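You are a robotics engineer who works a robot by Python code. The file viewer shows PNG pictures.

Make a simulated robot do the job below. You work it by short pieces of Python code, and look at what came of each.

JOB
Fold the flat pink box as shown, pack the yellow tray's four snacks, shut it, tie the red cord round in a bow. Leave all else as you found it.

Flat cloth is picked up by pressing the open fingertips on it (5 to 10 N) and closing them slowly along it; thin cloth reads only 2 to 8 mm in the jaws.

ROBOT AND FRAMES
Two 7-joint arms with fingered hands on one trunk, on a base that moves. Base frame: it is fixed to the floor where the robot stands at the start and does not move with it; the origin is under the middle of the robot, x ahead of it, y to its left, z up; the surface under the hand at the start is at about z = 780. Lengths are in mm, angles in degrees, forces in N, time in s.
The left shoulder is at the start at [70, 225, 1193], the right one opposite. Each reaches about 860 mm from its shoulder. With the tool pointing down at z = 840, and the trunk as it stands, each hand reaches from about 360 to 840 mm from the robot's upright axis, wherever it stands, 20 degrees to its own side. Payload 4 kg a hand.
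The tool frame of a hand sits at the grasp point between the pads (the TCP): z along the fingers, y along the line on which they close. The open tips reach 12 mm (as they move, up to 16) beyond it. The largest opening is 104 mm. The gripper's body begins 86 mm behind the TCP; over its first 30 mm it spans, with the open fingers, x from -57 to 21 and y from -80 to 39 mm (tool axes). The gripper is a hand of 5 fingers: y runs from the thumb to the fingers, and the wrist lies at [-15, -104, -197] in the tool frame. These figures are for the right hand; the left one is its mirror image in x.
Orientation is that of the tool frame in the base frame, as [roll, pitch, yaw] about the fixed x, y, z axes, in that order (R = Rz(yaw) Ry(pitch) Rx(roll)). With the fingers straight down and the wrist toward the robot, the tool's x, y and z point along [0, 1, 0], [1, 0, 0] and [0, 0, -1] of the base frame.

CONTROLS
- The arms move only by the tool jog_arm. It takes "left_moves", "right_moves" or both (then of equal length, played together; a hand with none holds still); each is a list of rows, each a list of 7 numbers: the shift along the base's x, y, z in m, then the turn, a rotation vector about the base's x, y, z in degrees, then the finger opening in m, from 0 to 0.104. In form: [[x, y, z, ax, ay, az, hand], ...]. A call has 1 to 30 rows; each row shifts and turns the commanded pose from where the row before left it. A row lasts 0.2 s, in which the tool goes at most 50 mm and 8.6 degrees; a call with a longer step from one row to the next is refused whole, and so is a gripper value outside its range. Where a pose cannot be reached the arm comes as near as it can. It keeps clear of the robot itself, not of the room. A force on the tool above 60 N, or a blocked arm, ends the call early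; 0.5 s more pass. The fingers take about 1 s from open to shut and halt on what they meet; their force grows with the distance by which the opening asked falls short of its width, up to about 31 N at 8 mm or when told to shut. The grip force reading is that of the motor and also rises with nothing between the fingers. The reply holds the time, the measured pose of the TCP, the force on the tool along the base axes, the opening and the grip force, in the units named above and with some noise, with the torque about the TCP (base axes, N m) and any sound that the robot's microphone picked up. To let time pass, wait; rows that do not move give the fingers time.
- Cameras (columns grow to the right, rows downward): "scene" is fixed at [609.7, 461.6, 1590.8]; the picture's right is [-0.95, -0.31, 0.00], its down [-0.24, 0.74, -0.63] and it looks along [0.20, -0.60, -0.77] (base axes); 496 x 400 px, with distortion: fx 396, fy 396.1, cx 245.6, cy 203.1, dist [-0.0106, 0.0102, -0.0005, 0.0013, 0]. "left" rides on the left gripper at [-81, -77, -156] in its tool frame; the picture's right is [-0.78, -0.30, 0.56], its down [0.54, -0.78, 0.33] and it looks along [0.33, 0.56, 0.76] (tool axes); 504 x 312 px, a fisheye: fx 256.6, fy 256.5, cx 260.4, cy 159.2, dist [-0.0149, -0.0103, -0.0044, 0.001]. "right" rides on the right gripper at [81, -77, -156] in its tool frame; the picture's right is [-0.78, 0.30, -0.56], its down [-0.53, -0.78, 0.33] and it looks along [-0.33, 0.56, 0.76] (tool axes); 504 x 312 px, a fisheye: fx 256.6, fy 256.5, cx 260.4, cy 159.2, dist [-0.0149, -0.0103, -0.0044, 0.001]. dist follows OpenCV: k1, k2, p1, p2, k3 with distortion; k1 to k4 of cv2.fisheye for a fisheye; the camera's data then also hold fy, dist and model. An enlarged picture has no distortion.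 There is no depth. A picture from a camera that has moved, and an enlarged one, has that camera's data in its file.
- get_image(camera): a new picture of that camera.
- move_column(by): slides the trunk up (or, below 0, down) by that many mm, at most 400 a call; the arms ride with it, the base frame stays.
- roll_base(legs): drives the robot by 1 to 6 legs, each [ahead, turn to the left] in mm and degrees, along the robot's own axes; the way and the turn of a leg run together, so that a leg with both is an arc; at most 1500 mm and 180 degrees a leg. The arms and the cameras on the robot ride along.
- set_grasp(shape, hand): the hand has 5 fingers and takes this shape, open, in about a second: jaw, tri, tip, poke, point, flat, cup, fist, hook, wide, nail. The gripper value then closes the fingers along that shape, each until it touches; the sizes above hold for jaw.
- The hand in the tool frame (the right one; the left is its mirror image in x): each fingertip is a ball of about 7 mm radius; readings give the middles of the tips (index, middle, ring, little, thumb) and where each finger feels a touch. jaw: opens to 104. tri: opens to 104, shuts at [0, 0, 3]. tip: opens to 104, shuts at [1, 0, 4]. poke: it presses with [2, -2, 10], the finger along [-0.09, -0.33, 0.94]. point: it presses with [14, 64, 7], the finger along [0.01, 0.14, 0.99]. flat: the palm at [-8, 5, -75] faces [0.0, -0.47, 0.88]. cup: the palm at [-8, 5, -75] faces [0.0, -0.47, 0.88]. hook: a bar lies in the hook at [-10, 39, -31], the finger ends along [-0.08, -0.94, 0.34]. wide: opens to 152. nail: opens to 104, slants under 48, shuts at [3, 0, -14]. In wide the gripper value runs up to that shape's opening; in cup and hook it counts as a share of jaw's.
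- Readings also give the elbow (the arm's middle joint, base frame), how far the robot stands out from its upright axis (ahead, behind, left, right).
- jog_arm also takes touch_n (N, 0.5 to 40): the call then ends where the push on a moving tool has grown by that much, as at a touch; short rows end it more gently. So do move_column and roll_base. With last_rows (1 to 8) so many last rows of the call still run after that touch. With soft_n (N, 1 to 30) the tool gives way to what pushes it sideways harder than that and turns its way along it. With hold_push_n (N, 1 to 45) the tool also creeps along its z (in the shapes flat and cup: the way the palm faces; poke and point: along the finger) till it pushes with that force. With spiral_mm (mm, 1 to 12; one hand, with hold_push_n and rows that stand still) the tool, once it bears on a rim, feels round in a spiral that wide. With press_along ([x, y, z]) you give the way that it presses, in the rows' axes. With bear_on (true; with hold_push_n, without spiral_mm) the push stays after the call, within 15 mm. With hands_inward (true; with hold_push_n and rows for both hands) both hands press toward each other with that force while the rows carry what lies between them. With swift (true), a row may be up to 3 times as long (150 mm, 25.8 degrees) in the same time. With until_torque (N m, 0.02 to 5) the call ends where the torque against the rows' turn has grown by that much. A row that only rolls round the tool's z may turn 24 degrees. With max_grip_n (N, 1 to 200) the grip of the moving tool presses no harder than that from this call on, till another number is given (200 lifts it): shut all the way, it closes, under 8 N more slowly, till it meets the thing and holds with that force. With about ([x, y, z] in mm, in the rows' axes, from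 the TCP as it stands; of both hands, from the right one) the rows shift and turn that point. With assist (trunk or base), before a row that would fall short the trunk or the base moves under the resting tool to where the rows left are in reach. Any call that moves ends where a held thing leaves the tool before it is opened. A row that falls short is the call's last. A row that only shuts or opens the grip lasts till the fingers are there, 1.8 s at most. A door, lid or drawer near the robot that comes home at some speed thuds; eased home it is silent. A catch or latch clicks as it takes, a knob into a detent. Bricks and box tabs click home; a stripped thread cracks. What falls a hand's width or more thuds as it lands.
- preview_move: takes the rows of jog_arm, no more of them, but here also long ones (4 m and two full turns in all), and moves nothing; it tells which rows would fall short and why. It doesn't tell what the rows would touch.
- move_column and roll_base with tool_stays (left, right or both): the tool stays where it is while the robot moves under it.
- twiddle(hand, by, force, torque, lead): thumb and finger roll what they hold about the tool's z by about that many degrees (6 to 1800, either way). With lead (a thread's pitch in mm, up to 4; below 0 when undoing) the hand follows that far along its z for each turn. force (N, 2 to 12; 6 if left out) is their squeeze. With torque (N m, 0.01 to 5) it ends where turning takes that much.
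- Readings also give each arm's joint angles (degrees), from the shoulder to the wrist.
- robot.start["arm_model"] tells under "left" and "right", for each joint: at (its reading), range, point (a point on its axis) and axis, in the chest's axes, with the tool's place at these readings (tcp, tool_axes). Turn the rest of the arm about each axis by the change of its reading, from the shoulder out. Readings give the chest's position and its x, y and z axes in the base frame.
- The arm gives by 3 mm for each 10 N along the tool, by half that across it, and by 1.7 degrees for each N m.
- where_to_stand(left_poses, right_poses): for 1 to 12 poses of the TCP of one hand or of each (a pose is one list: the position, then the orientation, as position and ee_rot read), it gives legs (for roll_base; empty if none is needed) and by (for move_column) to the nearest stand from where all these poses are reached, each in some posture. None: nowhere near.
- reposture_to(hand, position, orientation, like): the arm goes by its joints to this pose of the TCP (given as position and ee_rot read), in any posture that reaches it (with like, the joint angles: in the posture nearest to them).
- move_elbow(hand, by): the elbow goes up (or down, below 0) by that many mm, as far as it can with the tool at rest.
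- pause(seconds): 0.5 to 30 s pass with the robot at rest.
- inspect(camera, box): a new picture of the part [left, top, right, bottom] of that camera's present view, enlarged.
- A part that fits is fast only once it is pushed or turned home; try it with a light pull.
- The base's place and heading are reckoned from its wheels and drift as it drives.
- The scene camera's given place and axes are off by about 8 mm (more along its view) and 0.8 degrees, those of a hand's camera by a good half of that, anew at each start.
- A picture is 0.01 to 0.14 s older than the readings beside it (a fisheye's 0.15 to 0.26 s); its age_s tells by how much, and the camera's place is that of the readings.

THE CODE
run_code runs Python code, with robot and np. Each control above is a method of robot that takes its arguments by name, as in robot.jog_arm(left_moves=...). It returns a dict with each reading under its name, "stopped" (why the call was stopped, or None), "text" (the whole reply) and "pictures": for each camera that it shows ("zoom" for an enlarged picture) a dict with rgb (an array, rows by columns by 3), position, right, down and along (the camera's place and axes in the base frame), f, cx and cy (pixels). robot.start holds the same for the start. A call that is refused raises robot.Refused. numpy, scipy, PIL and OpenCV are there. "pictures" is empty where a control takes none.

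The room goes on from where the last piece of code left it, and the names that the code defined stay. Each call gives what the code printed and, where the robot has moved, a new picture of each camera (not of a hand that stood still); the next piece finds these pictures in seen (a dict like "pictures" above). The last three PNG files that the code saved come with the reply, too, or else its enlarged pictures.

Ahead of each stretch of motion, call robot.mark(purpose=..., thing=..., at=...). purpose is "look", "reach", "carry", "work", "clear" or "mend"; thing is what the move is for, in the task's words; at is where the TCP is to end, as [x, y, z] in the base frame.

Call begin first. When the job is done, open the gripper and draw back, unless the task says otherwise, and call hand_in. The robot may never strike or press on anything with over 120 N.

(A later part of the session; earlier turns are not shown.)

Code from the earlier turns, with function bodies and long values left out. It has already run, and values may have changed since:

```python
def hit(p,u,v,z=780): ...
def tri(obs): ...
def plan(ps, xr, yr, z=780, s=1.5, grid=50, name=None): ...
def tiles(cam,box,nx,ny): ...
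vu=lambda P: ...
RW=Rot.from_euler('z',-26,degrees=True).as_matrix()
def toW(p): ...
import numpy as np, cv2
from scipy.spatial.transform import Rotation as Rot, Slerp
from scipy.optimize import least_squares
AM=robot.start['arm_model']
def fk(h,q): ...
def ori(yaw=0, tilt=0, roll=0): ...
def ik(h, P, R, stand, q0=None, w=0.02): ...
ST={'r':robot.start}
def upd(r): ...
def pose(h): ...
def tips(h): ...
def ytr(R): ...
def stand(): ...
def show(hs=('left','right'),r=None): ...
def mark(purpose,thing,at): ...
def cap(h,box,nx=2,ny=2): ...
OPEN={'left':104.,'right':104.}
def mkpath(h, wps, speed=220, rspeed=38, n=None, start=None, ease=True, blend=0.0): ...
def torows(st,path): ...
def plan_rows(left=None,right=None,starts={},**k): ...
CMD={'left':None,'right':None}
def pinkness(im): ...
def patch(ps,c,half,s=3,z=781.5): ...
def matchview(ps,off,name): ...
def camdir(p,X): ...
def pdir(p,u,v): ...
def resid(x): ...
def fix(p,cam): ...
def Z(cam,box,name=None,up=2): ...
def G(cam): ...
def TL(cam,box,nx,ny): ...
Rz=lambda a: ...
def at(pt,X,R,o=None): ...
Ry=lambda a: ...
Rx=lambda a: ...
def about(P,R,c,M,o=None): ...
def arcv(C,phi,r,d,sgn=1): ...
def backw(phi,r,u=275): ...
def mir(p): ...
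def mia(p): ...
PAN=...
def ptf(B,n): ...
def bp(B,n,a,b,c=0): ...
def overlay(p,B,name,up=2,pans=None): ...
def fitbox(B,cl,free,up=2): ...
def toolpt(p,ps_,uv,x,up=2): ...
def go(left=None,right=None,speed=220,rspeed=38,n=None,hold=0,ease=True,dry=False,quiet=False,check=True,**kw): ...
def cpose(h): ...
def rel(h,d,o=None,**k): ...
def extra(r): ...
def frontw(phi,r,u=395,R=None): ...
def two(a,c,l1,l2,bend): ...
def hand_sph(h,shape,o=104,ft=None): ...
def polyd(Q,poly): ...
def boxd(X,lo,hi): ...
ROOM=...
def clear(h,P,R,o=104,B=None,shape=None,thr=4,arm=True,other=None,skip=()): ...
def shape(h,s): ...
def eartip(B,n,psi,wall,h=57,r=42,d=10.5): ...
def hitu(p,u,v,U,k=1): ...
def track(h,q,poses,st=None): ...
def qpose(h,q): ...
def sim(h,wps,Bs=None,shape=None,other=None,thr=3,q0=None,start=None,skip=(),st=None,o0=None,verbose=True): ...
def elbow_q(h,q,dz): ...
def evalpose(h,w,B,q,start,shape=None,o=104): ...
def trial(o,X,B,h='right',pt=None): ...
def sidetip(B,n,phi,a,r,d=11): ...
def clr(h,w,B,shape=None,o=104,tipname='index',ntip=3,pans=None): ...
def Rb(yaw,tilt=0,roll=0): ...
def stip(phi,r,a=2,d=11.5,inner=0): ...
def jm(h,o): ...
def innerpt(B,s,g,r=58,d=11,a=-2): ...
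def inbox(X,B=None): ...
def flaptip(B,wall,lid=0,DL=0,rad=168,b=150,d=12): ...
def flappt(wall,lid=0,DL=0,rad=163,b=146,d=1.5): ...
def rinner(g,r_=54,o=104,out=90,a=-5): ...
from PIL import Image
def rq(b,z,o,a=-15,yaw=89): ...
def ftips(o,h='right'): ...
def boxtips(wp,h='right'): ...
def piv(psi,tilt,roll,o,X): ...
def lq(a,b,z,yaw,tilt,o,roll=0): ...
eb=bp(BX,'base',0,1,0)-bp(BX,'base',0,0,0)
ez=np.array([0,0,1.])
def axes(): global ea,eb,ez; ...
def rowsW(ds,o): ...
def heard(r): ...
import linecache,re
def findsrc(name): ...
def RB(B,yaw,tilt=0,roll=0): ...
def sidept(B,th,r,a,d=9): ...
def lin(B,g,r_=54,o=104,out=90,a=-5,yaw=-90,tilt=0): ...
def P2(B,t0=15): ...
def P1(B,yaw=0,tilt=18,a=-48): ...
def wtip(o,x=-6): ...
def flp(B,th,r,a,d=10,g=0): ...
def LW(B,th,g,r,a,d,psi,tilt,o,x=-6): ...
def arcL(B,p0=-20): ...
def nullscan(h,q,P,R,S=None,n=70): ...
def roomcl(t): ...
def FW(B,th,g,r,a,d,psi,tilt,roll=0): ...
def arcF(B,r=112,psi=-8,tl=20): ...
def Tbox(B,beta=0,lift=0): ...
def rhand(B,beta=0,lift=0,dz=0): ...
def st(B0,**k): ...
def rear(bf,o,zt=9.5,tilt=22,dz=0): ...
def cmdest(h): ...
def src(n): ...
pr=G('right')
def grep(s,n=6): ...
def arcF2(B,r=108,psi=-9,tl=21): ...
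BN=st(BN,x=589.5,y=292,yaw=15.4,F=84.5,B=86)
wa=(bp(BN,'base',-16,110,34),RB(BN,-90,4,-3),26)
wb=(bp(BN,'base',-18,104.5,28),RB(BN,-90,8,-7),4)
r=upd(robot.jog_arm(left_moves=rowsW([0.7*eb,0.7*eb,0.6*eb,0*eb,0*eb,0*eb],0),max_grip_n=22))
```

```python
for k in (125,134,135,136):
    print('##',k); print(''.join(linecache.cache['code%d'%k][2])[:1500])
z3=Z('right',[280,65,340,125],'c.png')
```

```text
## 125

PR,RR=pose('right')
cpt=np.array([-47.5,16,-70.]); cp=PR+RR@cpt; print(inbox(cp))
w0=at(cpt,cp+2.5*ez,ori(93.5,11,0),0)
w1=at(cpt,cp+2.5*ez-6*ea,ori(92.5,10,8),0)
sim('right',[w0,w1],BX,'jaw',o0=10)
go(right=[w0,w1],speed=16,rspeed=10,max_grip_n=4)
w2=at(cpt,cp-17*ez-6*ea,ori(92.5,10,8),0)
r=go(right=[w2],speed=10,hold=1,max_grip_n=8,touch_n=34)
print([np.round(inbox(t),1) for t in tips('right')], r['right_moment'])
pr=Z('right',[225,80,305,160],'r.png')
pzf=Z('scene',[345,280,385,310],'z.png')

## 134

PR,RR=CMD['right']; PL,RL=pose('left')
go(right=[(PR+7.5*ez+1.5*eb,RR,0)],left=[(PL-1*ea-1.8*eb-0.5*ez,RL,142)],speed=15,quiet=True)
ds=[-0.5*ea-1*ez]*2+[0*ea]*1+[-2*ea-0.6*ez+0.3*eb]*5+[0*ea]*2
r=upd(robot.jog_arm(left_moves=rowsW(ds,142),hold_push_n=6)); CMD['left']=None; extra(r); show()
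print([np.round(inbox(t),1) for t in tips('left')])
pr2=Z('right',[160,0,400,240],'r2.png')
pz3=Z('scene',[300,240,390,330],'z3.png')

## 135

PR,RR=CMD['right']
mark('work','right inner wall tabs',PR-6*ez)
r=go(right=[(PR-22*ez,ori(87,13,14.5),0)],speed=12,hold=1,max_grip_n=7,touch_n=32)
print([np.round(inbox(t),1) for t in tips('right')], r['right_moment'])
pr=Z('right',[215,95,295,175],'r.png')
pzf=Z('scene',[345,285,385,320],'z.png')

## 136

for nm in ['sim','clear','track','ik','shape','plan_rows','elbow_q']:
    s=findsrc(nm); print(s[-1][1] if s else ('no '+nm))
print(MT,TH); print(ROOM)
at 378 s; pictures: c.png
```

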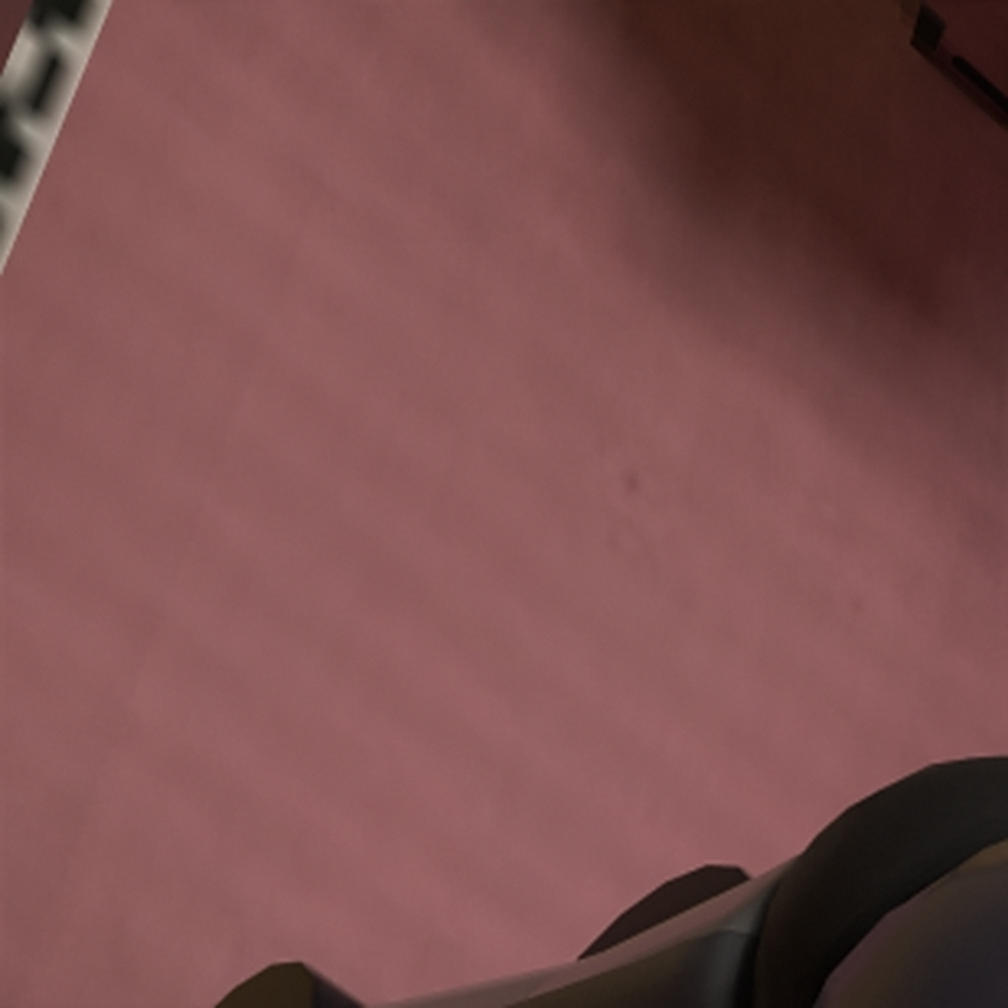

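```python
cpt=np.array([47.5,16,-70.])
PL,RL=pose('left'); print(inbox(PL), inbox(PL+RL@cpt))
R2=RB(BN,-90,13,-13)
P1=bp(BN,'base',-21,103.8,20); print(inbox(P1+R2@cpt), boxtips((P1,R2,8),'left'))
sim('left',[(P1,R2,8),(P1-8*ez,R2,8)],None,'jaw',o0=8)
```

```text
[-18.7 107.9  26.5] [ 37.  101.6  91.9]
[ 41.4 104.   79.3] [[-27.2  92.2  20. ]
 [-10.6  92.2  16.1]
 [  6.9  92.1  16.3]
 [ 24.3  93.4  25.2]
 [-22.2 114.9  15. ]]
  0 [542 386 803] q [ 38  27 -21  59  84 -97 -77] el [253 461 972]  
  1 [542 386 795] q [ 38  26 -21  58  84 -97 -78] el [254 459 971]  thumb-table 2
at 378 s; pictures: none, as the robot has not moved
```

```python
P1=bp(BN,'base',-22,107.2,26)
mark('work','left inner wall tabs',P1-10*ez)
CMD['left']=None
r=go(left=[(P1,R2,0)],speed=15,rspeed=10,max_grip_n=7)
r=go(left=[(P1-32*ez,R2,0)],speed=14,hold=1,max_grip_n=7,touch_n=32)
PL,RL=pose('left'); print(inbox(PL), inbox(PL+RL@cpt), r['left_moment'])
print(inbox(np.array(tips('left'))))
z1=Z('left',[215,80,345,210],'a.png')
prz=Z('right',[260,0,440,130],'c.png')
```

```text
>>  left_touch: [[-5.4, 5.9, 2.3], -, -, [48.8, 17.9, -62.7], [-0.2, -3.9, 2.9]] | right_still pressing with: 14 | right_touch: [-, [-8.8, 62.0, 11.7], -, -, -] | heard: click, click
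L [541.7 387.8 811.1] ytr [-75.2  13.  -12.2] F [0.5 0.9 4.9] w 14.5 g 7.0 el [252 463 974] q [ 38  27 -21  61  85 -98 -77]
  >>  left_touch: [-, -, -, [49.2, 15.7, -73.8], [-2.0, -6.4, 2.7]] | right_still pressing with: 14 | right_touch: [-, [-8.0, 62.7, 11.4], -, -, -]
L [546.3 386.8 796. ] ytr [-76.1  12.5  -9.4] F [-0.3 -4.4 33.9] w 14.8 g 6.7 el [256 460 969] q [ 38  26 -21  59  83 -96 -81]
[-16.5 102.9  13. ] [ 42.1 100.9  76.1] [0.61, -1.72, -0.76]
[[-22.2  92.3  14.1]
 [ -5.8  89.5  11.4]
 [ 10.3  87.1  12.5]
 [ 29.2  87.8  21.5]
 [-19.2 113.8   9.3]]
at 383 s; pictures: scene, left, a.png, c.png
```

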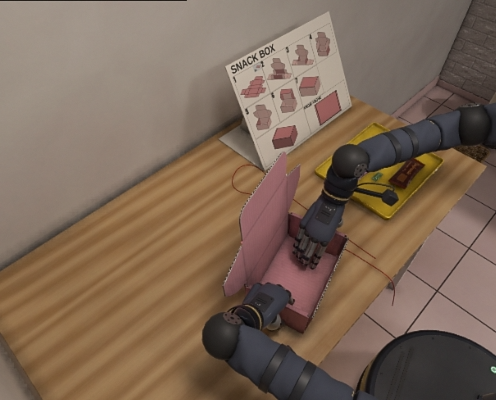

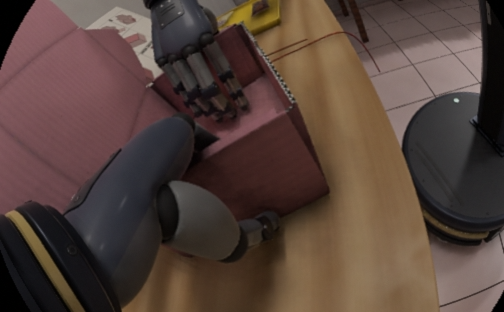

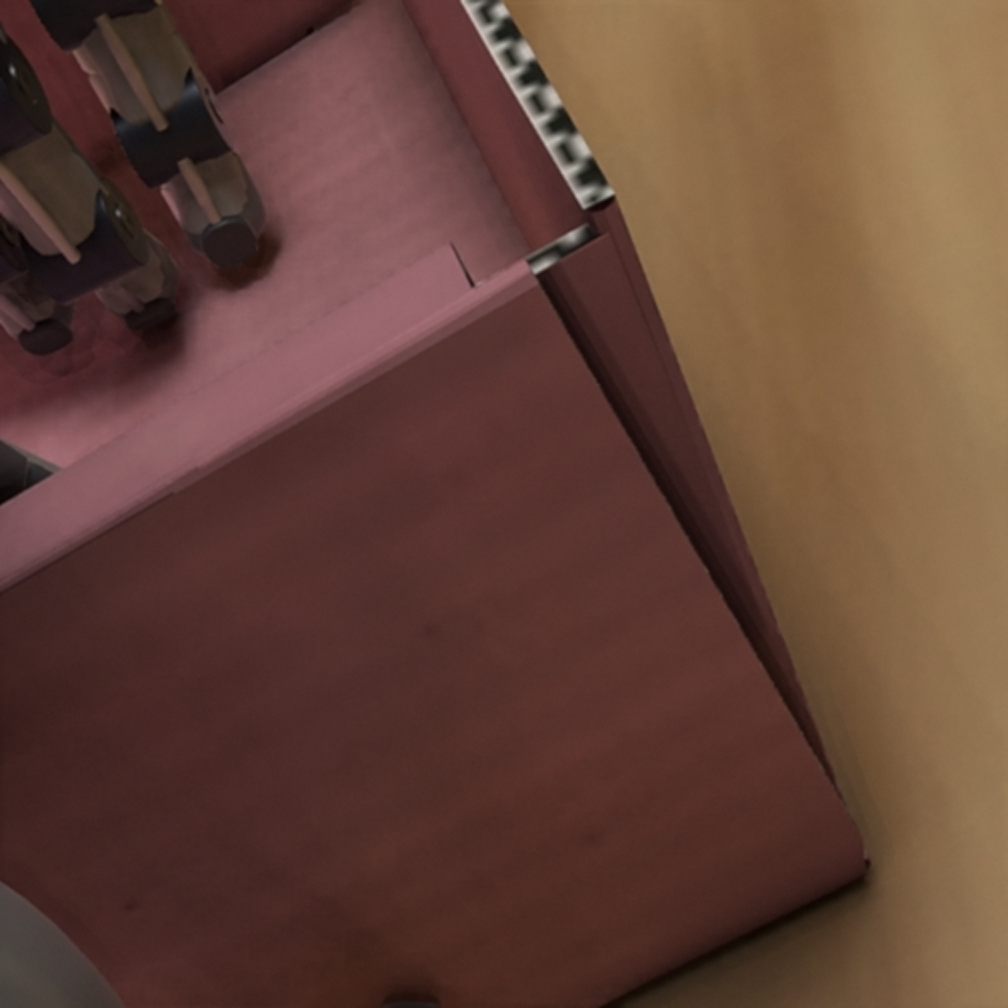

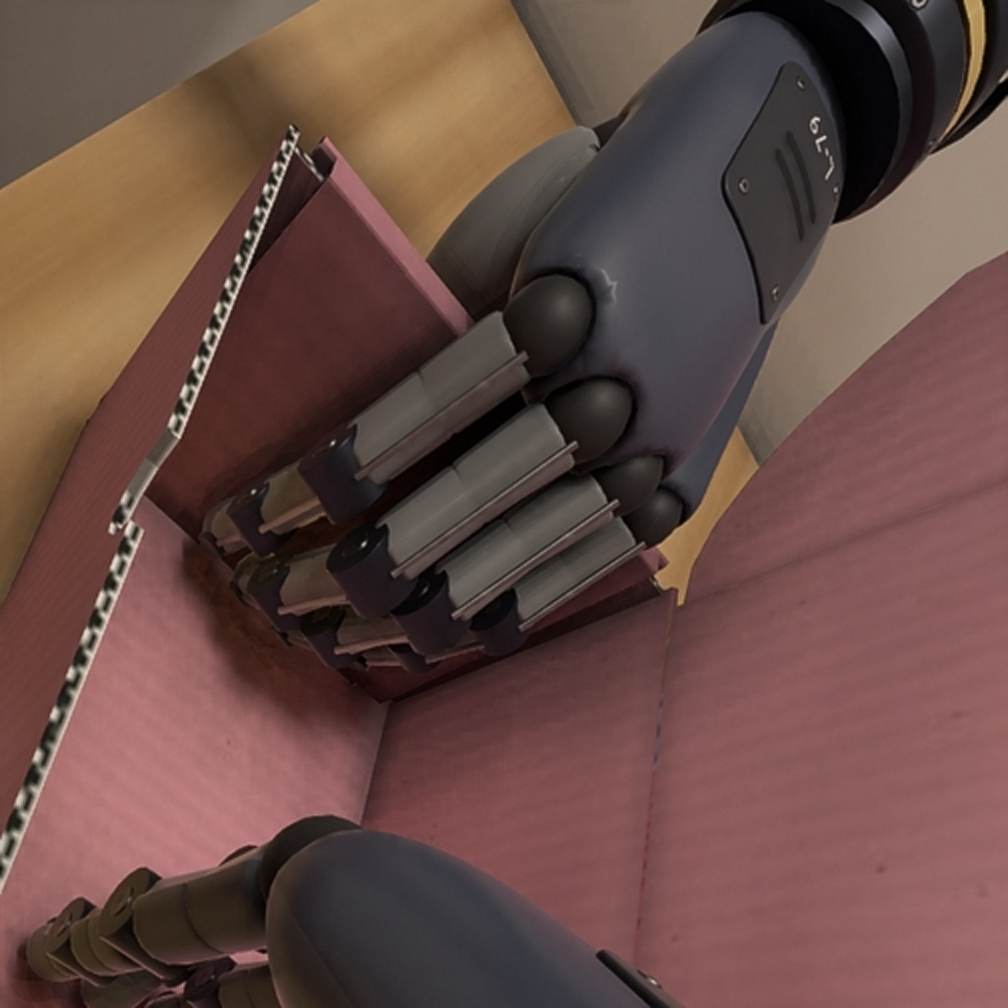

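```python
BN=st(BN,SL=90,IL=180,FL=90,BL=90,FR=90,BR=90); BX=BN
pt=Z('scene',[305,110,455,230],'a.png')
plz=Z('left',[200,0,300,60],'b.png')
src('ik'); src('track'); src('fk'); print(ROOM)
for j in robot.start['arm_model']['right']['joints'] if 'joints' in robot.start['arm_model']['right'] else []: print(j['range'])
```

```text
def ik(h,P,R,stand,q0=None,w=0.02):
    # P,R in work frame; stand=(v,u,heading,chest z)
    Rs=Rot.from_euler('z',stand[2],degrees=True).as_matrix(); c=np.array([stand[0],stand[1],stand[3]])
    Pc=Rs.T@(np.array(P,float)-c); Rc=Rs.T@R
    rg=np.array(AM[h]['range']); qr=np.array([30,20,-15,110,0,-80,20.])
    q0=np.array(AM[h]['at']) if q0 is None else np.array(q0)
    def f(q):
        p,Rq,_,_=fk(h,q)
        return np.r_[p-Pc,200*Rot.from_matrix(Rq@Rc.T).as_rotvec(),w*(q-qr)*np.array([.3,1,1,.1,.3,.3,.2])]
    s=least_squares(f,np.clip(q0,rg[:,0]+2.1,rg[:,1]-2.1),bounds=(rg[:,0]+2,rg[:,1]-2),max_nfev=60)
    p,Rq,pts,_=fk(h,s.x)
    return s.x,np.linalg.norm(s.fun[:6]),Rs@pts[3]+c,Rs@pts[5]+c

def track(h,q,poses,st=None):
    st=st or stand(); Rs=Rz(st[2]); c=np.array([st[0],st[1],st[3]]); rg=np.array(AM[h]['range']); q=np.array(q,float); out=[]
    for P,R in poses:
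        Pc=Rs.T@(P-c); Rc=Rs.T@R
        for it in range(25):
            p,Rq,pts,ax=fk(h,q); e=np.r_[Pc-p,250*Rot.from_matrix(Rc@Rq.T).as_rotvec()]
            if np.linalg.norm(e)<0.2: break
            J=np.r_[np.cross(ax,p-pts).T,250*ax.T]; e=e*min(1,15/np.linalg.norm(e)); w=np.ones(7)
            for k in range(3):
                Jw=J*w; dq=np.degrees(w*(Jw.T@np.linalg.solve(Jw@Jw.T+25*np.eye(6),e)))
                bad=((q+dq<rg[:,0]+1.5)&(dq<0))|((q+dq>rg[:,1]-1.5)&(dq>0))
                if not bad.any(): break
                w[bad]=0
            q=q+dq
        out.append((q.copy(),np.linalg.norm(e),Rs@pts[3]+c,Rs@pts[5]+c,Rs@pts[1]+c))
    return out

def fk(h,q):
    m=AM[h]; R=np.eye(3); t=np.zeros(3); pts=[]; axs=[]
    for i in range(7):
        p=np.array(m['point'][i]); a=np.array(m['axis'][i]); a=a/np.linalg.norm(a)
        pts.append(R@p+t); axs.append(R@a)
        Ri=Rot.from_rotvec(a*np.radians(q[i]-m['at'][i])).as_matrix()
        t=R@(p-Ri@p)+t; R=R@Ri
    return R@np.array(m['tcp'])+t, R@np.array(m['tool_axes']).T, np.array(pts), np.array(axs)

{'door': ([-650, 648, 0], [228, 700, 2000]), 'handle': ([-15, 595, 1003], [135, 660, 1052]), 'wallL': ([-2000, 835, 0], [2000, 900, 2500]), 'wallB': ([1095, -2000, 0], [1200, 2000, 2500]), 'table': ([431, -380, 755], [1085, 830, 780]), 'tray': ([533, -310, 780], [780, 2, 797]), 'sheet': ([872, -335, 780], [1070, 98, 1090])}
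at 383 s; pictures: a.png, b.png
```

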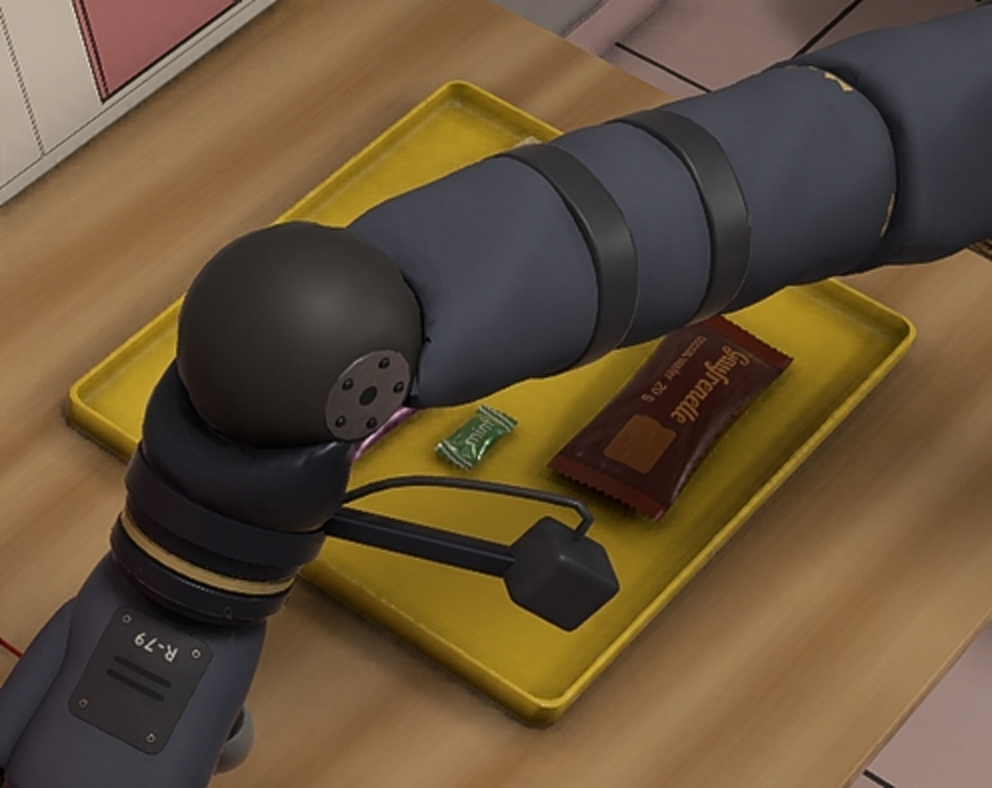

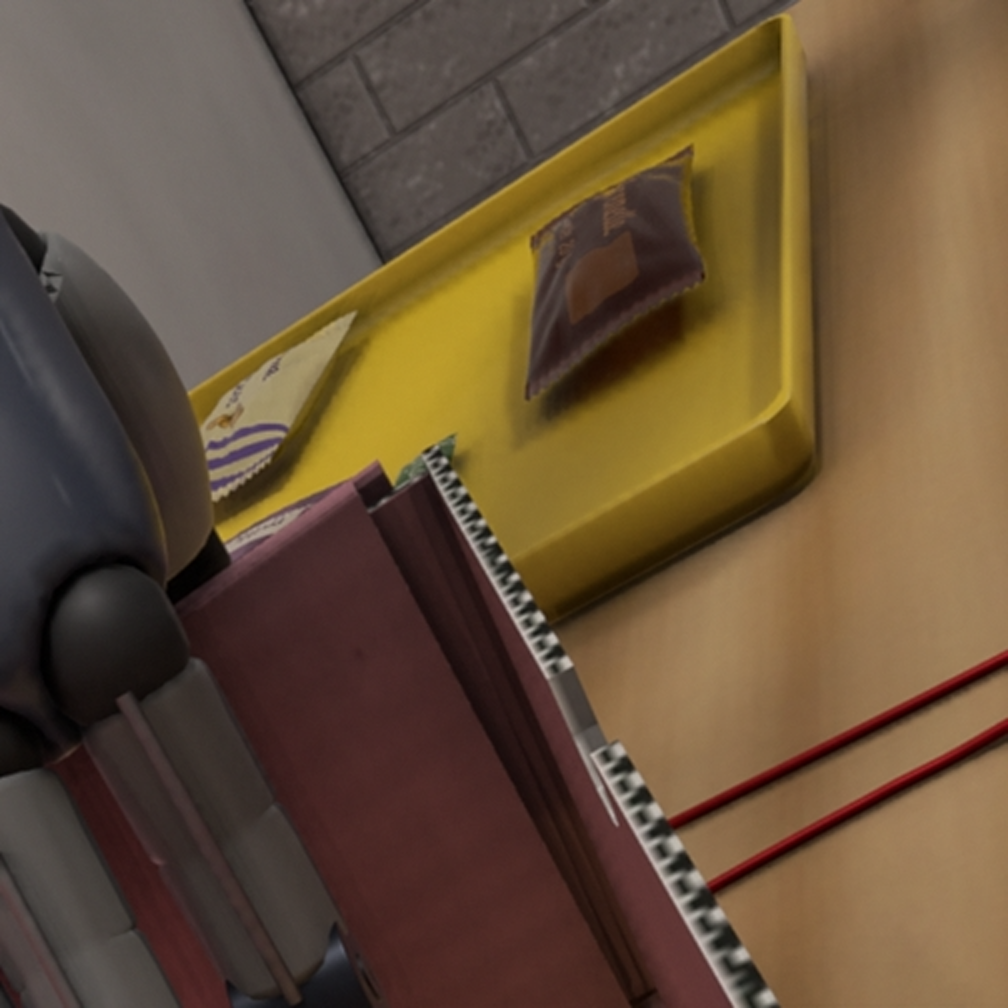

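```python
print(AM['right']['range'])
PR,RR=pose('right')
w1=(PR+100*ez-4*eb,RB(BN,86,-4),104)
w2=(np.array([545,-40,965.]),ori(88,20),104)
q,cur=sim('right',[w1,w2],BN,'jaw',thr=8)
Ph=np.array([575,-185,905.]); Rh=ori(5,0)
for q0 in ([40,20,-30,90,50,-70,-20],[30,20,-15,110,0,-80,20]):
    print(np.round(ik('right',Ph,Rh,stand(),q0)[0]))
print(cmdest('left')[0]-pose('left')[0])
```

```text
[[-66.0, 170.0], [-23.0, 147.0], [-147.0, 147.0], [2.0, 144.0], [-164.0, 164.0], [-115.0, 115.0], [-172.0, 172.0]]
  0 [597 183 906] q [  61   20  -62   86 -102   74  149] el [ 513 -184 1050]  
  1 [545 -40 965] q [ 26  73 -34 121 -68  47 132] el [ 361 -449 1106]  
[ -4.  29.  14. 136.  25. -97.  20.]
[ -4.  29.  14. 136.  25. -97.  20.]
[ -0.91004769  -1.47386477 -15.89136357]
at 383 s; pictures: none, as the robot has not moved
```

```python
def fkW(h,q,st_=None):
    s=st_ or stand(); Rs=Rz(s[2]); c=np.array([s[0],s[1],s[3]]); p,R,pts,_=fk(h,q)
    return Rs@p+c,Rs@R,pts@Rs.T+c
def jpath(h,qa,qb,B=None,shape='jaw',o=104):
    for t in np.linspace(0,1,7):
        q=np.array(qa)*(1-t)+np.array(qb)*t; P,R,pts=fkW(h,q); n,S,r=hand_sph(h,shape,o); X=P+S@R.T
        d=min((polyd((X-ptf(B,nm)[1])@ptf(B,nm)[0],PAN[nm][3])-r).min() for nm in PAN) if B else 0
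        print('  ',np.round(P),'el',np.round(pts[3]),'minz',round((X[:,2]-r).min()),'box',round(d),'sheet',round((boxd(X,*ROOM['sheet'])-r).min()))
w2=(np.array([560,40,925.]),ori(90,15),104)
qa,cur=sim('right',[w1,w2],BN,'jaw',thr=8)
for tl,z in ((10,880),(20,880)):
    qb,e,el,wr=ik('right',np.array([590,-185,z]),ori(5,tl),stand(),[20,30,-20,110,50,-80,-20],w=0.005); print(np.round(qb),e,np.round(el))
    qc=elbow_q('right',qb,40); print(np.round(qc))
    jpath('right',qa,qc,BN)
```

```text
0 [597 183 906] q [  61   20  -62   86 -102   74  149] el [ 513 -184 1050]  
  1 [560  40 925] q [ 38  54 -45 115 -90  55 147] el [ 419 -377 1041]  
[-15.  29.  13. 136.  18. -77.  22.] 0.00028372679509425876 [ 209. -337.  913.]
[-18.  41.   9. 136.  19. -73.  34.]
   [560.  40. 925.] el [ 419. -377. 1041.] minz 900 box 91 sheet 245
   [ 559.   95. 1011.] el [ 397. -376. 1016.] minz 961 box 136 sheet 263
   [ 600.   86. 1087.] el [ 370. -377.  993.] minz 1022 box 153 sheet 233
   [ 660.   25. 1107.] el [ 338. -379.  974.] minz 1016 box 164 sheet 182
   [ 696.  -58. 1058.] el [ 302. -383.  961.] minz 999 box 209 sheet 126
   [ 675. -132.  967.] el [ 264. -387.  954.] minz 922 box 268 sheet 138
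   [ 590. -185.  880.] el [ 223. -391.  954.] minz 860 box 307 sheet 212
[-24.  28.  13. 137.  11. -61.  26.] 0.00029189594465694693 [ 166. -346.  923.]
[-27.  41.   9. 137.   7. -58.  41.]
   [560.  40. 925.] el [ 419. -377. 1041.] minz 900 box 91 sheet 245
   [548.  91. 993.] el [ 393. -377. 1012.] minz 945 box 139 sheet 267
   [ 576.   89. 1056.] el [ 360. -380.  988.] minz 995 box 150 sheet 249
   [ 626.   40. 1078.] el [ 321. -384.  970.] minz 995 box 160 sheet 205
   [ 663.  -36. 1042.] el [ 278. -389.  960.] minz 981 box 199 sheet 159
   [ 655. -117.  964.] el [ 233. -395.  958.] minz 915 box 250 sheet 160
   [ 590. -185.  880.] el [ 186. -401.  965.] minz 850 box 306 sheet 216
at 383 s; pictures: none, as the robot has not moved
```

```python
def H2(p,x,y,z,up=2): return hit(p,(x+.5)/up-.5,(y+.5)/up-.5,z)
C=np.array([H2(pt,*c,792) for c in [(548,466),(656,520),(794,361),(720,315)]]); print(np.round(C), C.mean(0))
d=(C[0]+C[1]-C[2]-C[3])/2; print(np.linalg.norm(d),np.degrees(np.arctan2(d[1],d[0])))
mark('reach','cocoa wafer',[590,-185,800])
PL,RL=cmdest('left'); CMD['left']=(PL,RL); CMD['right']=cmdest('right')
r=upd(robot.jog_arm(left_moves=rowsW([(0,0,4),(0,0,4),(0,0,4)],0),right_moves=rowsW([(0,0,6),(0,0,12),(0,0,16)],104))); extra(r); CMD['left']=CMD['right']=None; show()
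```

```text
[[ 605. -112.  792.]
 [ 558. -118.  792.]
 [ 565. -241.  792.]
 [ 602. -243.  792.]] [ 582.16536465 -178.2885134   792.        ]
127.28396872690345 90.83616949871204
  >>  left_touch: [[-5.8, 6.5, 1.4], -, -, [49.3, 15.3, -75.7], [-1.6, -3.1, 3.4]]
L [545.4 388.1 799.1] ytr [-75.   13.5 -10.6] F [-0.2  0.1 15.2] w 12.6 g 6.9 el [250 459 970] q [ 37  27 -20  59  84 -96 -80]
R [596.3 183.1 830.2] ytr [101.3 -14.   -0.3] F [-0.4  0.2 -0.6] w 103.4 g 0.0 el [ 510 -154 1034] q [  59   16  -69   79 -110   74  150]
at 385 s; pictures: scene, right
```

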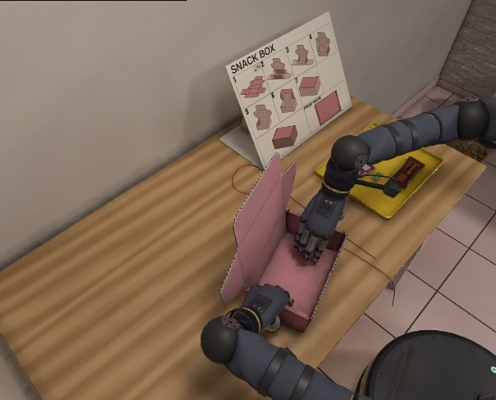

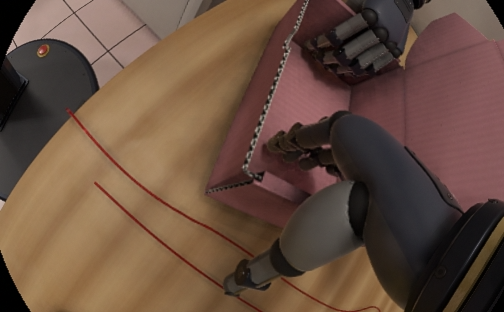

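```python
r=go(right=[w1,w2],speed=200,quiet=True)
def toB(P,R):
    return [float(x) for x in RW@np.array(P,float)],[float(x) for x in Rot.from_matrix(RW@R).as_euler('xyz',degrees=True)]
def repost(h,P,R,like=None):
    p,o=toB(P,R); kw={} if like is None else {'like':[float(x) for x in like]}
    r=upd(robot.reposture_to(hand=h,position=p,orientation=o,**kw)); extra(r); CMD[h]=None; show((h,)); return r
Ph=np.array([580,-178,862.]); Rh=ori(1,4)
qb,e,el,wr=ik('right',Ph,Rh,stand(),[20,30,-20,110,50,-80,-20],w=0.005); qc=elbow_q('right',qb,45); print(np.round(qc),e)
repost('right',Ph,Rh,qc)
pt=Z('scene',[305,110,455,230],'a.png')
pr=G('right'); Image.fromarray(cv2.resize(pr['rgb'],None,fx=2,fy=2,interpolation=cv2.INTER_CUBIC)).save('b.png')
pz=Z('scene',[200,140,370,345],'c.png')
```

```text
[-15.  43.   3. 135.  19. -79.  41.] 0.00024385490307083092
Traceback (most recent call last):
  File "code205", line 10, in <module>
    repost('right',Ph,Rh,qc)
    ~~~~~~^^^^^^^^^^^^^^^^^^
  File "code205", line 7, in repost
    r=upd(robot.reposture_to(hand=h,position=p,orientation=o,**kw)); extra(r); CMD[h]=None; show((h,)); return r
          ~~~~~~~~~~~~~~~~~~^^^^^^^^^^^^^^^^^^^^^^^^^^^^^^^^^^^^^^
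Refused: it found no way there; nothing moved
at 386 s; pictures: scene, right
```

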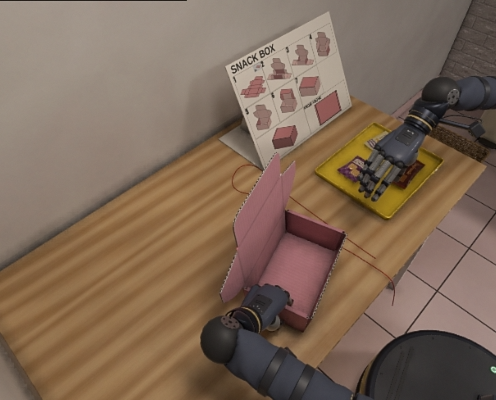

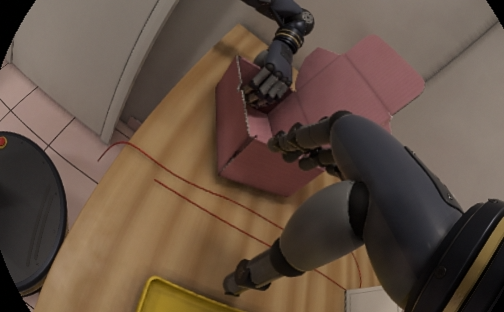

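```python
qa=np.array(ST['r']['right_joint angles'],float); print(qa)
qm0=0.5*(qa+qc)
def f(x):
    q=qm0.copy(); q[:4]=x; P,R,pts=fkW('right',q); return np.r_[(P-np.array([590,-60,975.]))*1.0,1.2*(x-qm0[:4])]
s=least_squares(f,qm0[:4],bounds=([-60,15,-140,5],[160,140,140,136])); qm=qm0.copy(); qm[:4]=s.x
Pm,Rm,pts=fkW('right',qm); print(np.round(qm),np.round(Pm),np.round(ytr(Rm)),np.round(pts[3]))
jpath('right',qa,qm,BN); jpath('right',qm,qc,BN)
```

```text
[ 37.3  54.2 -45.  116.  -90.1  54.6 146.6]
[ -5.  78. -23. 131. -36. -12.  94.] [602. -43. 969.] [51. 43. -6.] [ 317. -469. 1117.]
   [559.  40. 924.] el [ 419. -377. 1041.] minz 899 box 90 sheet 246
   [549.  44. 939.] el [ 396. -398. 1043.] minz 904 box 108 sheet 261
   [549.  41. 956.] el [ 373. -417. 1050.] minz 914 box 134 sheet 270
   [558.  31. 971.] el [ 354. -434. 1061.] minz 923 box 144 sheet 261
   [573.  13. 980.] el [ 338. -448. 1077.] minz 929 box 150 sheet 245
   [589. -12. 979.] el [ 325. -460. 1096.] minz 928 box 159 sheet 229
   [602. -43. 969.] el [ 317. -469. 1117.] minz 920 box 172 sheet 215
   [602. -43. 969.] el [ 317. -469. 1117.] minz 920 box 172 sheet 215
   [636. -60. 983.] el [ 310. -461. 1086.] minz 931 box 183 sheet 180
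   [658. -88. 980.] el [ 300. -452. 1056.] minz 929 box 211 sheet 156
   [ 665. -120.  961.] el [ 288. -440. 1028.] minz 914 box 244 sheet 148
   [ 653. -148.  930.] el [ 274. -426. 1002.] minz 892 box 276 sheet 156
   [ 624. -168.  895.] el [ 258. -410.  978.] minz 868 box 285 sheet 182
   [ 580. -178.  862.] el [ 241. -391.  957.] minz 849 box 288 sheet 218
at 386 s; pictures: none, as the robot has not moved
```

```python
def f(x):
    q=qm0.copy(); q[:4]=x; P,R,pts=fkW('right',q); return np.r_[(P-np.array([590,-60,975.]))*1.0,np.array([1,8,2,1])*(x-qm0[:4])]
s=least_squares(f,qm0[:4],bounds=([-60,15,-140,5],[160,140,140,134])); qm=qm0.copy(); qm[:4]=s.x
Pm,Rm,pts=fkW('right',qm); print(np.round(qm),np.round(Pm),np.round(ytr(Rm)),np.round(pts[3]))
jpath('right',qa,qm,BN); jpath('right',qm,qc,BN)
pl=G('left'); Image.fromarray(cv2.resize(pl['rgb'],None,fx=2,fy=2,interpolation=cv2.INTER_CUBIC)).save('b.png')
```

```text
[-21.  49.  -6. 131. -36. -12.  94.] [604. -39. 969.] [37. 55. 17.] [ 228. -417.  984.]
   [559.  40. 924.] el [ 419. -377. 1041.] minz 899 box 90 sheet 246
   [538.  70. 947.] el [ 394. -381. 1019.] minz 908 box 106 sheet 265
   [535.  82. 975.] el [ 366. -387. 1001.] minz 924 box 137 sheet 281
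   [546.  76. 996.] el [ 334. -394.  988.] minz 940 box 140 sheet 268
   [ 567.   52. 1005.] el [ 300. -401.  981.] minz 945 box 150 sheet 245
   [590.  12. 996.] el [ 264. -409.  979.] minz 937 box 161 sheet 223
   [604. -39. 969.] el [ 228. -417.  984.] minz 914 box 186 sheet 208
   [604. -39. 969.] el [ 228. -417.  984.] minz 914 box 186 sheet 208
   [632. -72. 966.] el [ 230. -413.  979.] minz 913 box 211 sheet 181
   [ 648. -105.  953.] el [ 232. -409.  975.] minz 903 box 241 sheet 166
   [ 650. -133.  931.] el [ 234. -405.  970.] minz 888 box 270 sheet 163
   [ 638. -155.  906.] el [ 236. -400.  966.] minz 870 box 287 sheet 172
   [ 614. -169.  882.] el [ 238. -396.  961.] minz 856 box 287 sheet 193
   [ 580. -178.  862.] el [ 241. -391.  957.] minz 849 box 288 sheet 218
at 386 s; pictures: b.png
```

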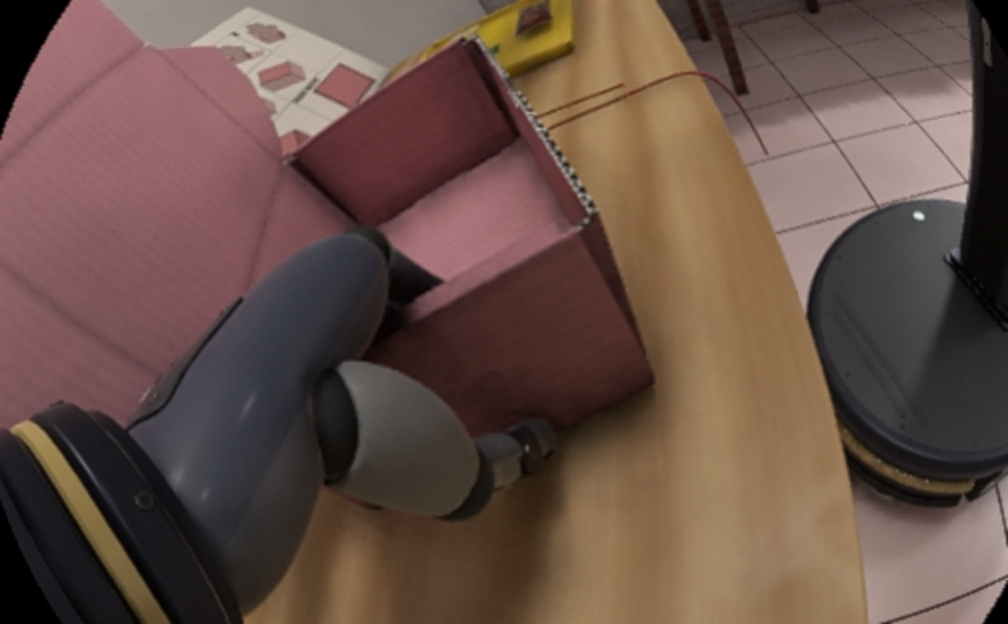

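```python
repost('right',Pm,Rm,qm)
repost('right',Ph,Rh,qc)
pt=Z('scene',[305,110,455,230],'a.png')
pr=G('right'); Image.fromarray(cv2.resize(pr['rgb'],None,fx=2,fy=2,interpolation=cv2.INTER_CUBIC)).save('b.png')
pz=Z('scene',[200,140,370,345]); overlay(pz,BN,'c.png')
```

```text
>>  left_touch: [[-6.4, 6.5, 3.0], [9.9, 4.1, 1.4], -, [49.3, 15.3, -74.9], [-0.7, -3.3, 2.8]]
R [603.7 -39.5 968. ] ytr [37.4 54.9 17.1] F [-0.4 -0.2 -0.4] w 103.4 g 0.1 el [ 229 -416  980] q [-21  48  -6 131 -35 -12  92]
  >>  left_touch: [[-5.8, 6.0, 3.3], [10.4, 5.3, 1.3], -, [48.3, 14.5, -74.8], [-0.3, -3.2, 2.2]]
R [ 579.5 -176.   861.2] ytr [0.9 4.1 0.2] F [-0.  -0.1 -0.6] w 103.4 g 0.0 el [ 243 -388  954] q [-15  42   3 135  18 -79  41]
at 392 s; pictures: scene, right, a.png, b.png, c.png
```

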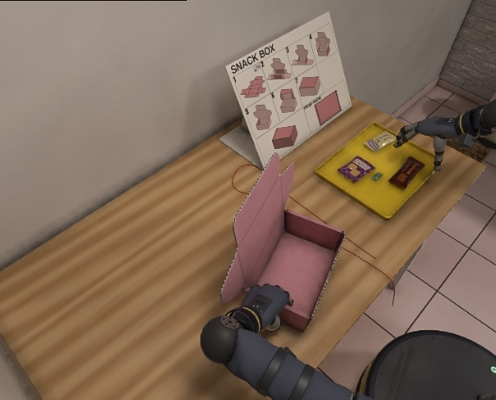

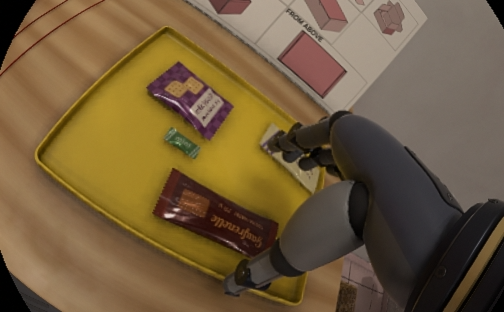

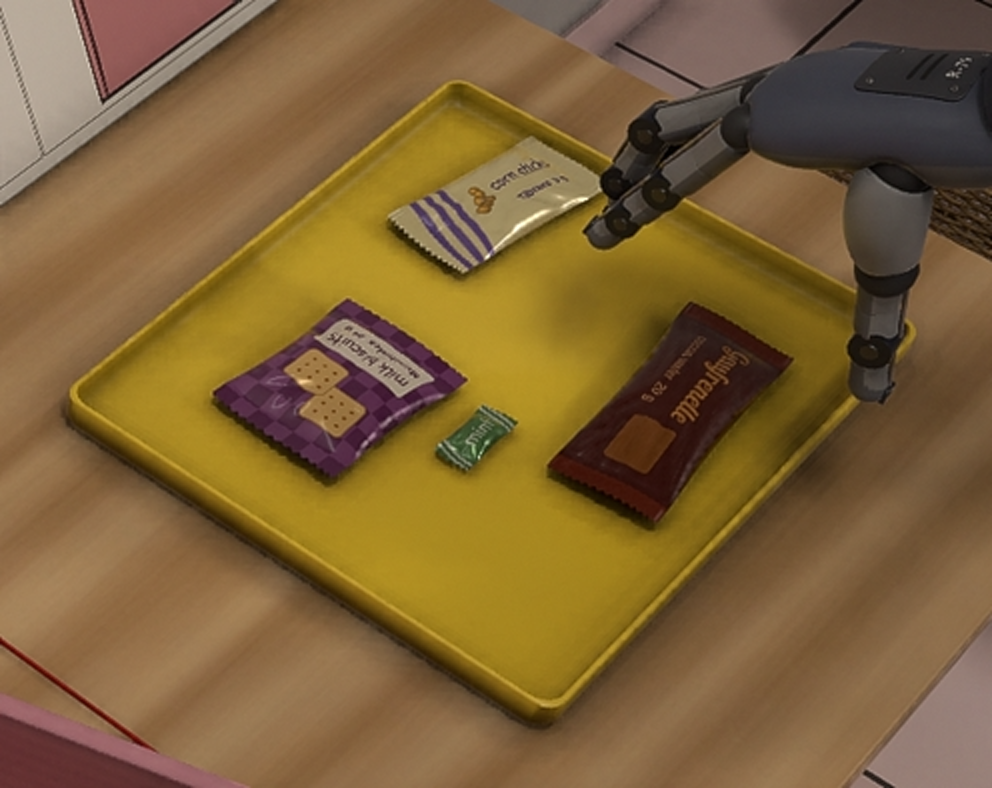

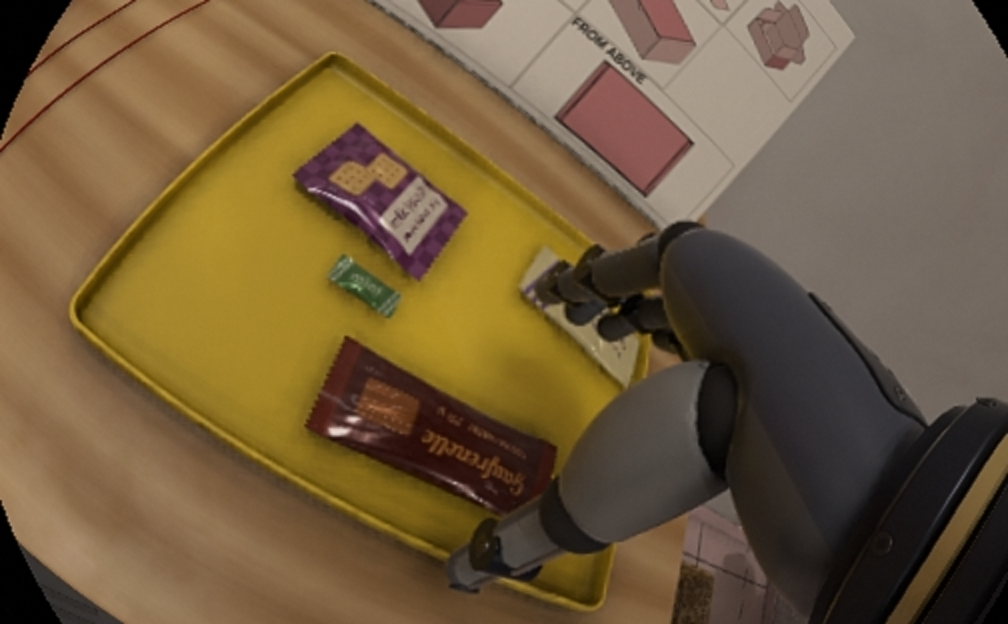

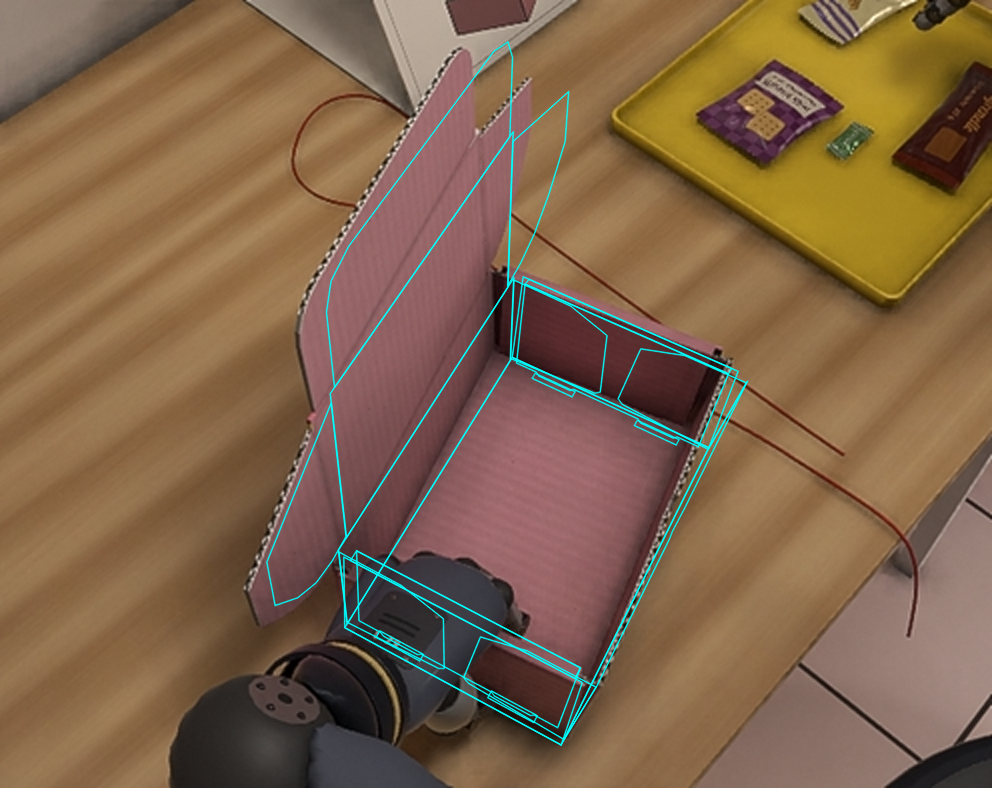

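```python
def T2(*obs,up=2):
    X,e=tri([(p,(x+.5)/up-.5,(y+.5)/up-.5) for p,x,y in obs]); return X,e
SN={}
for n,cs in {'bisc':[((213,396),(357,124)),((333,481),(293,176)),((467,380),(418,279)),((348,298),(466,213))],
 'wafer':[((548,466),(346,337)),((656,520),(306,426)),((794,361),None),((692,302),(556,445))],
 'mint':[((435,455),(343,254)),((468,473),(328,277)),((518,422),(390,317)),((482,404),(401,294))],
 'corn':[((388,220),(544,247)),((462,273),(520,290)),((605,185),(627,388)),((530,137),None)]}.items():
    Xs=[]; es=[]
    for a,b in cs:
        if b: X,e=T2((pt,*a),(pr,*b)); Xs.append(X); es.append(round(sum(e),1))
        else: Xs.append(None)
    z=np.mean([x[2] for x in Xs if x is not None])
    Xs=[x if x is not None else H2(pt,*cs[i][0],z) for i,x in enumerate(Xs)]; Xs=np.array(Xs)
    d=(Xs[0]+Xs[1]-Xs[2]-Xs[3])/2; w=(Xs[0]+Xs[3]-Xs[1]-Xs[2])/2
    SN[n]=dict(c=Xs.mean(0),yaw=np.degrees(np.arctan2(d[1],d[0]))-90,L=np.linalg.norm(d),W=np.linalg.norm(w))
    print(n,np.round(Xs).tolist(),es,{k:np.round(v,1) for k,v in SN[n].items()})
for a,b in (((549,710),(72,312)),((72,392),(333,55))): print(T2((pt,*a),(pr,*b)))
B1=st(BN,roll=0,pitch=0,DR=0)
fitbox(B1,[(pz,(733,362),'F',(-150.5,-105.3)),(pz,(492,268),'B',(150.5,-105.3)),(pz,(598,688),'F',(-150.5,105.3)),(pz,(562,742),'base',(-67.5,108)),(pz,(477,133),'lid',(281.5,-97)),(pz,(312,416),'lid',(281.5,97)),(pz,(497,350),'base',(66,-100))],['x','y','yaw','roll','F','B'])
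```

```text
bisc [[729.0, -47.0, 790.0], [665.0, -43.0, 792.0], [658.0, -130.0, 793.0], [723.0, -136.0, 792.0]] [np.float64(2.8), np.float64(4.2), np.float64(2.6), np.float64(1.0)] {'c': array([693.6, -89.1, 791.6]), 'yaw': np.float64(-4.5), 'L': np.float64(88.5), 'W': np.float64(64.8)}
wafer [[607.0, -114.0, 790.0], [559.0, -118.0, 792.0], [564.0, -239.0, 793.0], [614.0, -237.0, 798.0]] [np.float64(2.4), np.float64(2.0), np.float64(3.3)] {'c': array([ 585.9, -177.1,  793.3]), 'yaw': np.float64(3.1), 'L': np.float64(122.1), 'W': np.float64(49.2)}
mint [[646.0, -90.0, 787.0], [630.0, -91.0, 787.0], [630.0, -128.0, 790.0], [647.0, -127.0, 788.0]] [np.float64(5.0), np.float64(3.9), np.float64(3.0), np.float64(2.4)] {'c': array([ 638. , -108.9,  788.1]), 'yaw': np.float64(1.1), 'L': np.float64(37.3), 'W': np.float64(16.4)}
corn [[740.0, -192.0, 792.0], [698.0, -188.0, 790.0], [685.0, -285.0, 791.0], [726.0, -286.0, 791.0]] [np.float64(3.1), np.float64(2.5), np.float64(2.6)] {'c': array([ 712.1, -237.7,  791.1]), 'yaw': np.float64(-8.0), 'L': np.float64(96.8), 'W': np.float64(42.1)}
(array([536.06870626,  -2.0442315 , 792.4149361 ]), [np.float64(1.7391945002458484), np.float64(1.7391945002460178)])
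(array([7.68449105e+02, 6.15392740e-02, 7.95264787e+02]), [np.float64(0.5513239079115178), np.float64(0.5513239079115191)])
{'x': 596.2, 'y': 289.4, 'yaw': 18.2, 'roll': -3.8, 'F': 84.2, 'B': 85.0} res [1.1 0.6 1.  3.2 1.5 2.4 2.4]
at 392 s; pictures: none, as the robot has not moved
```

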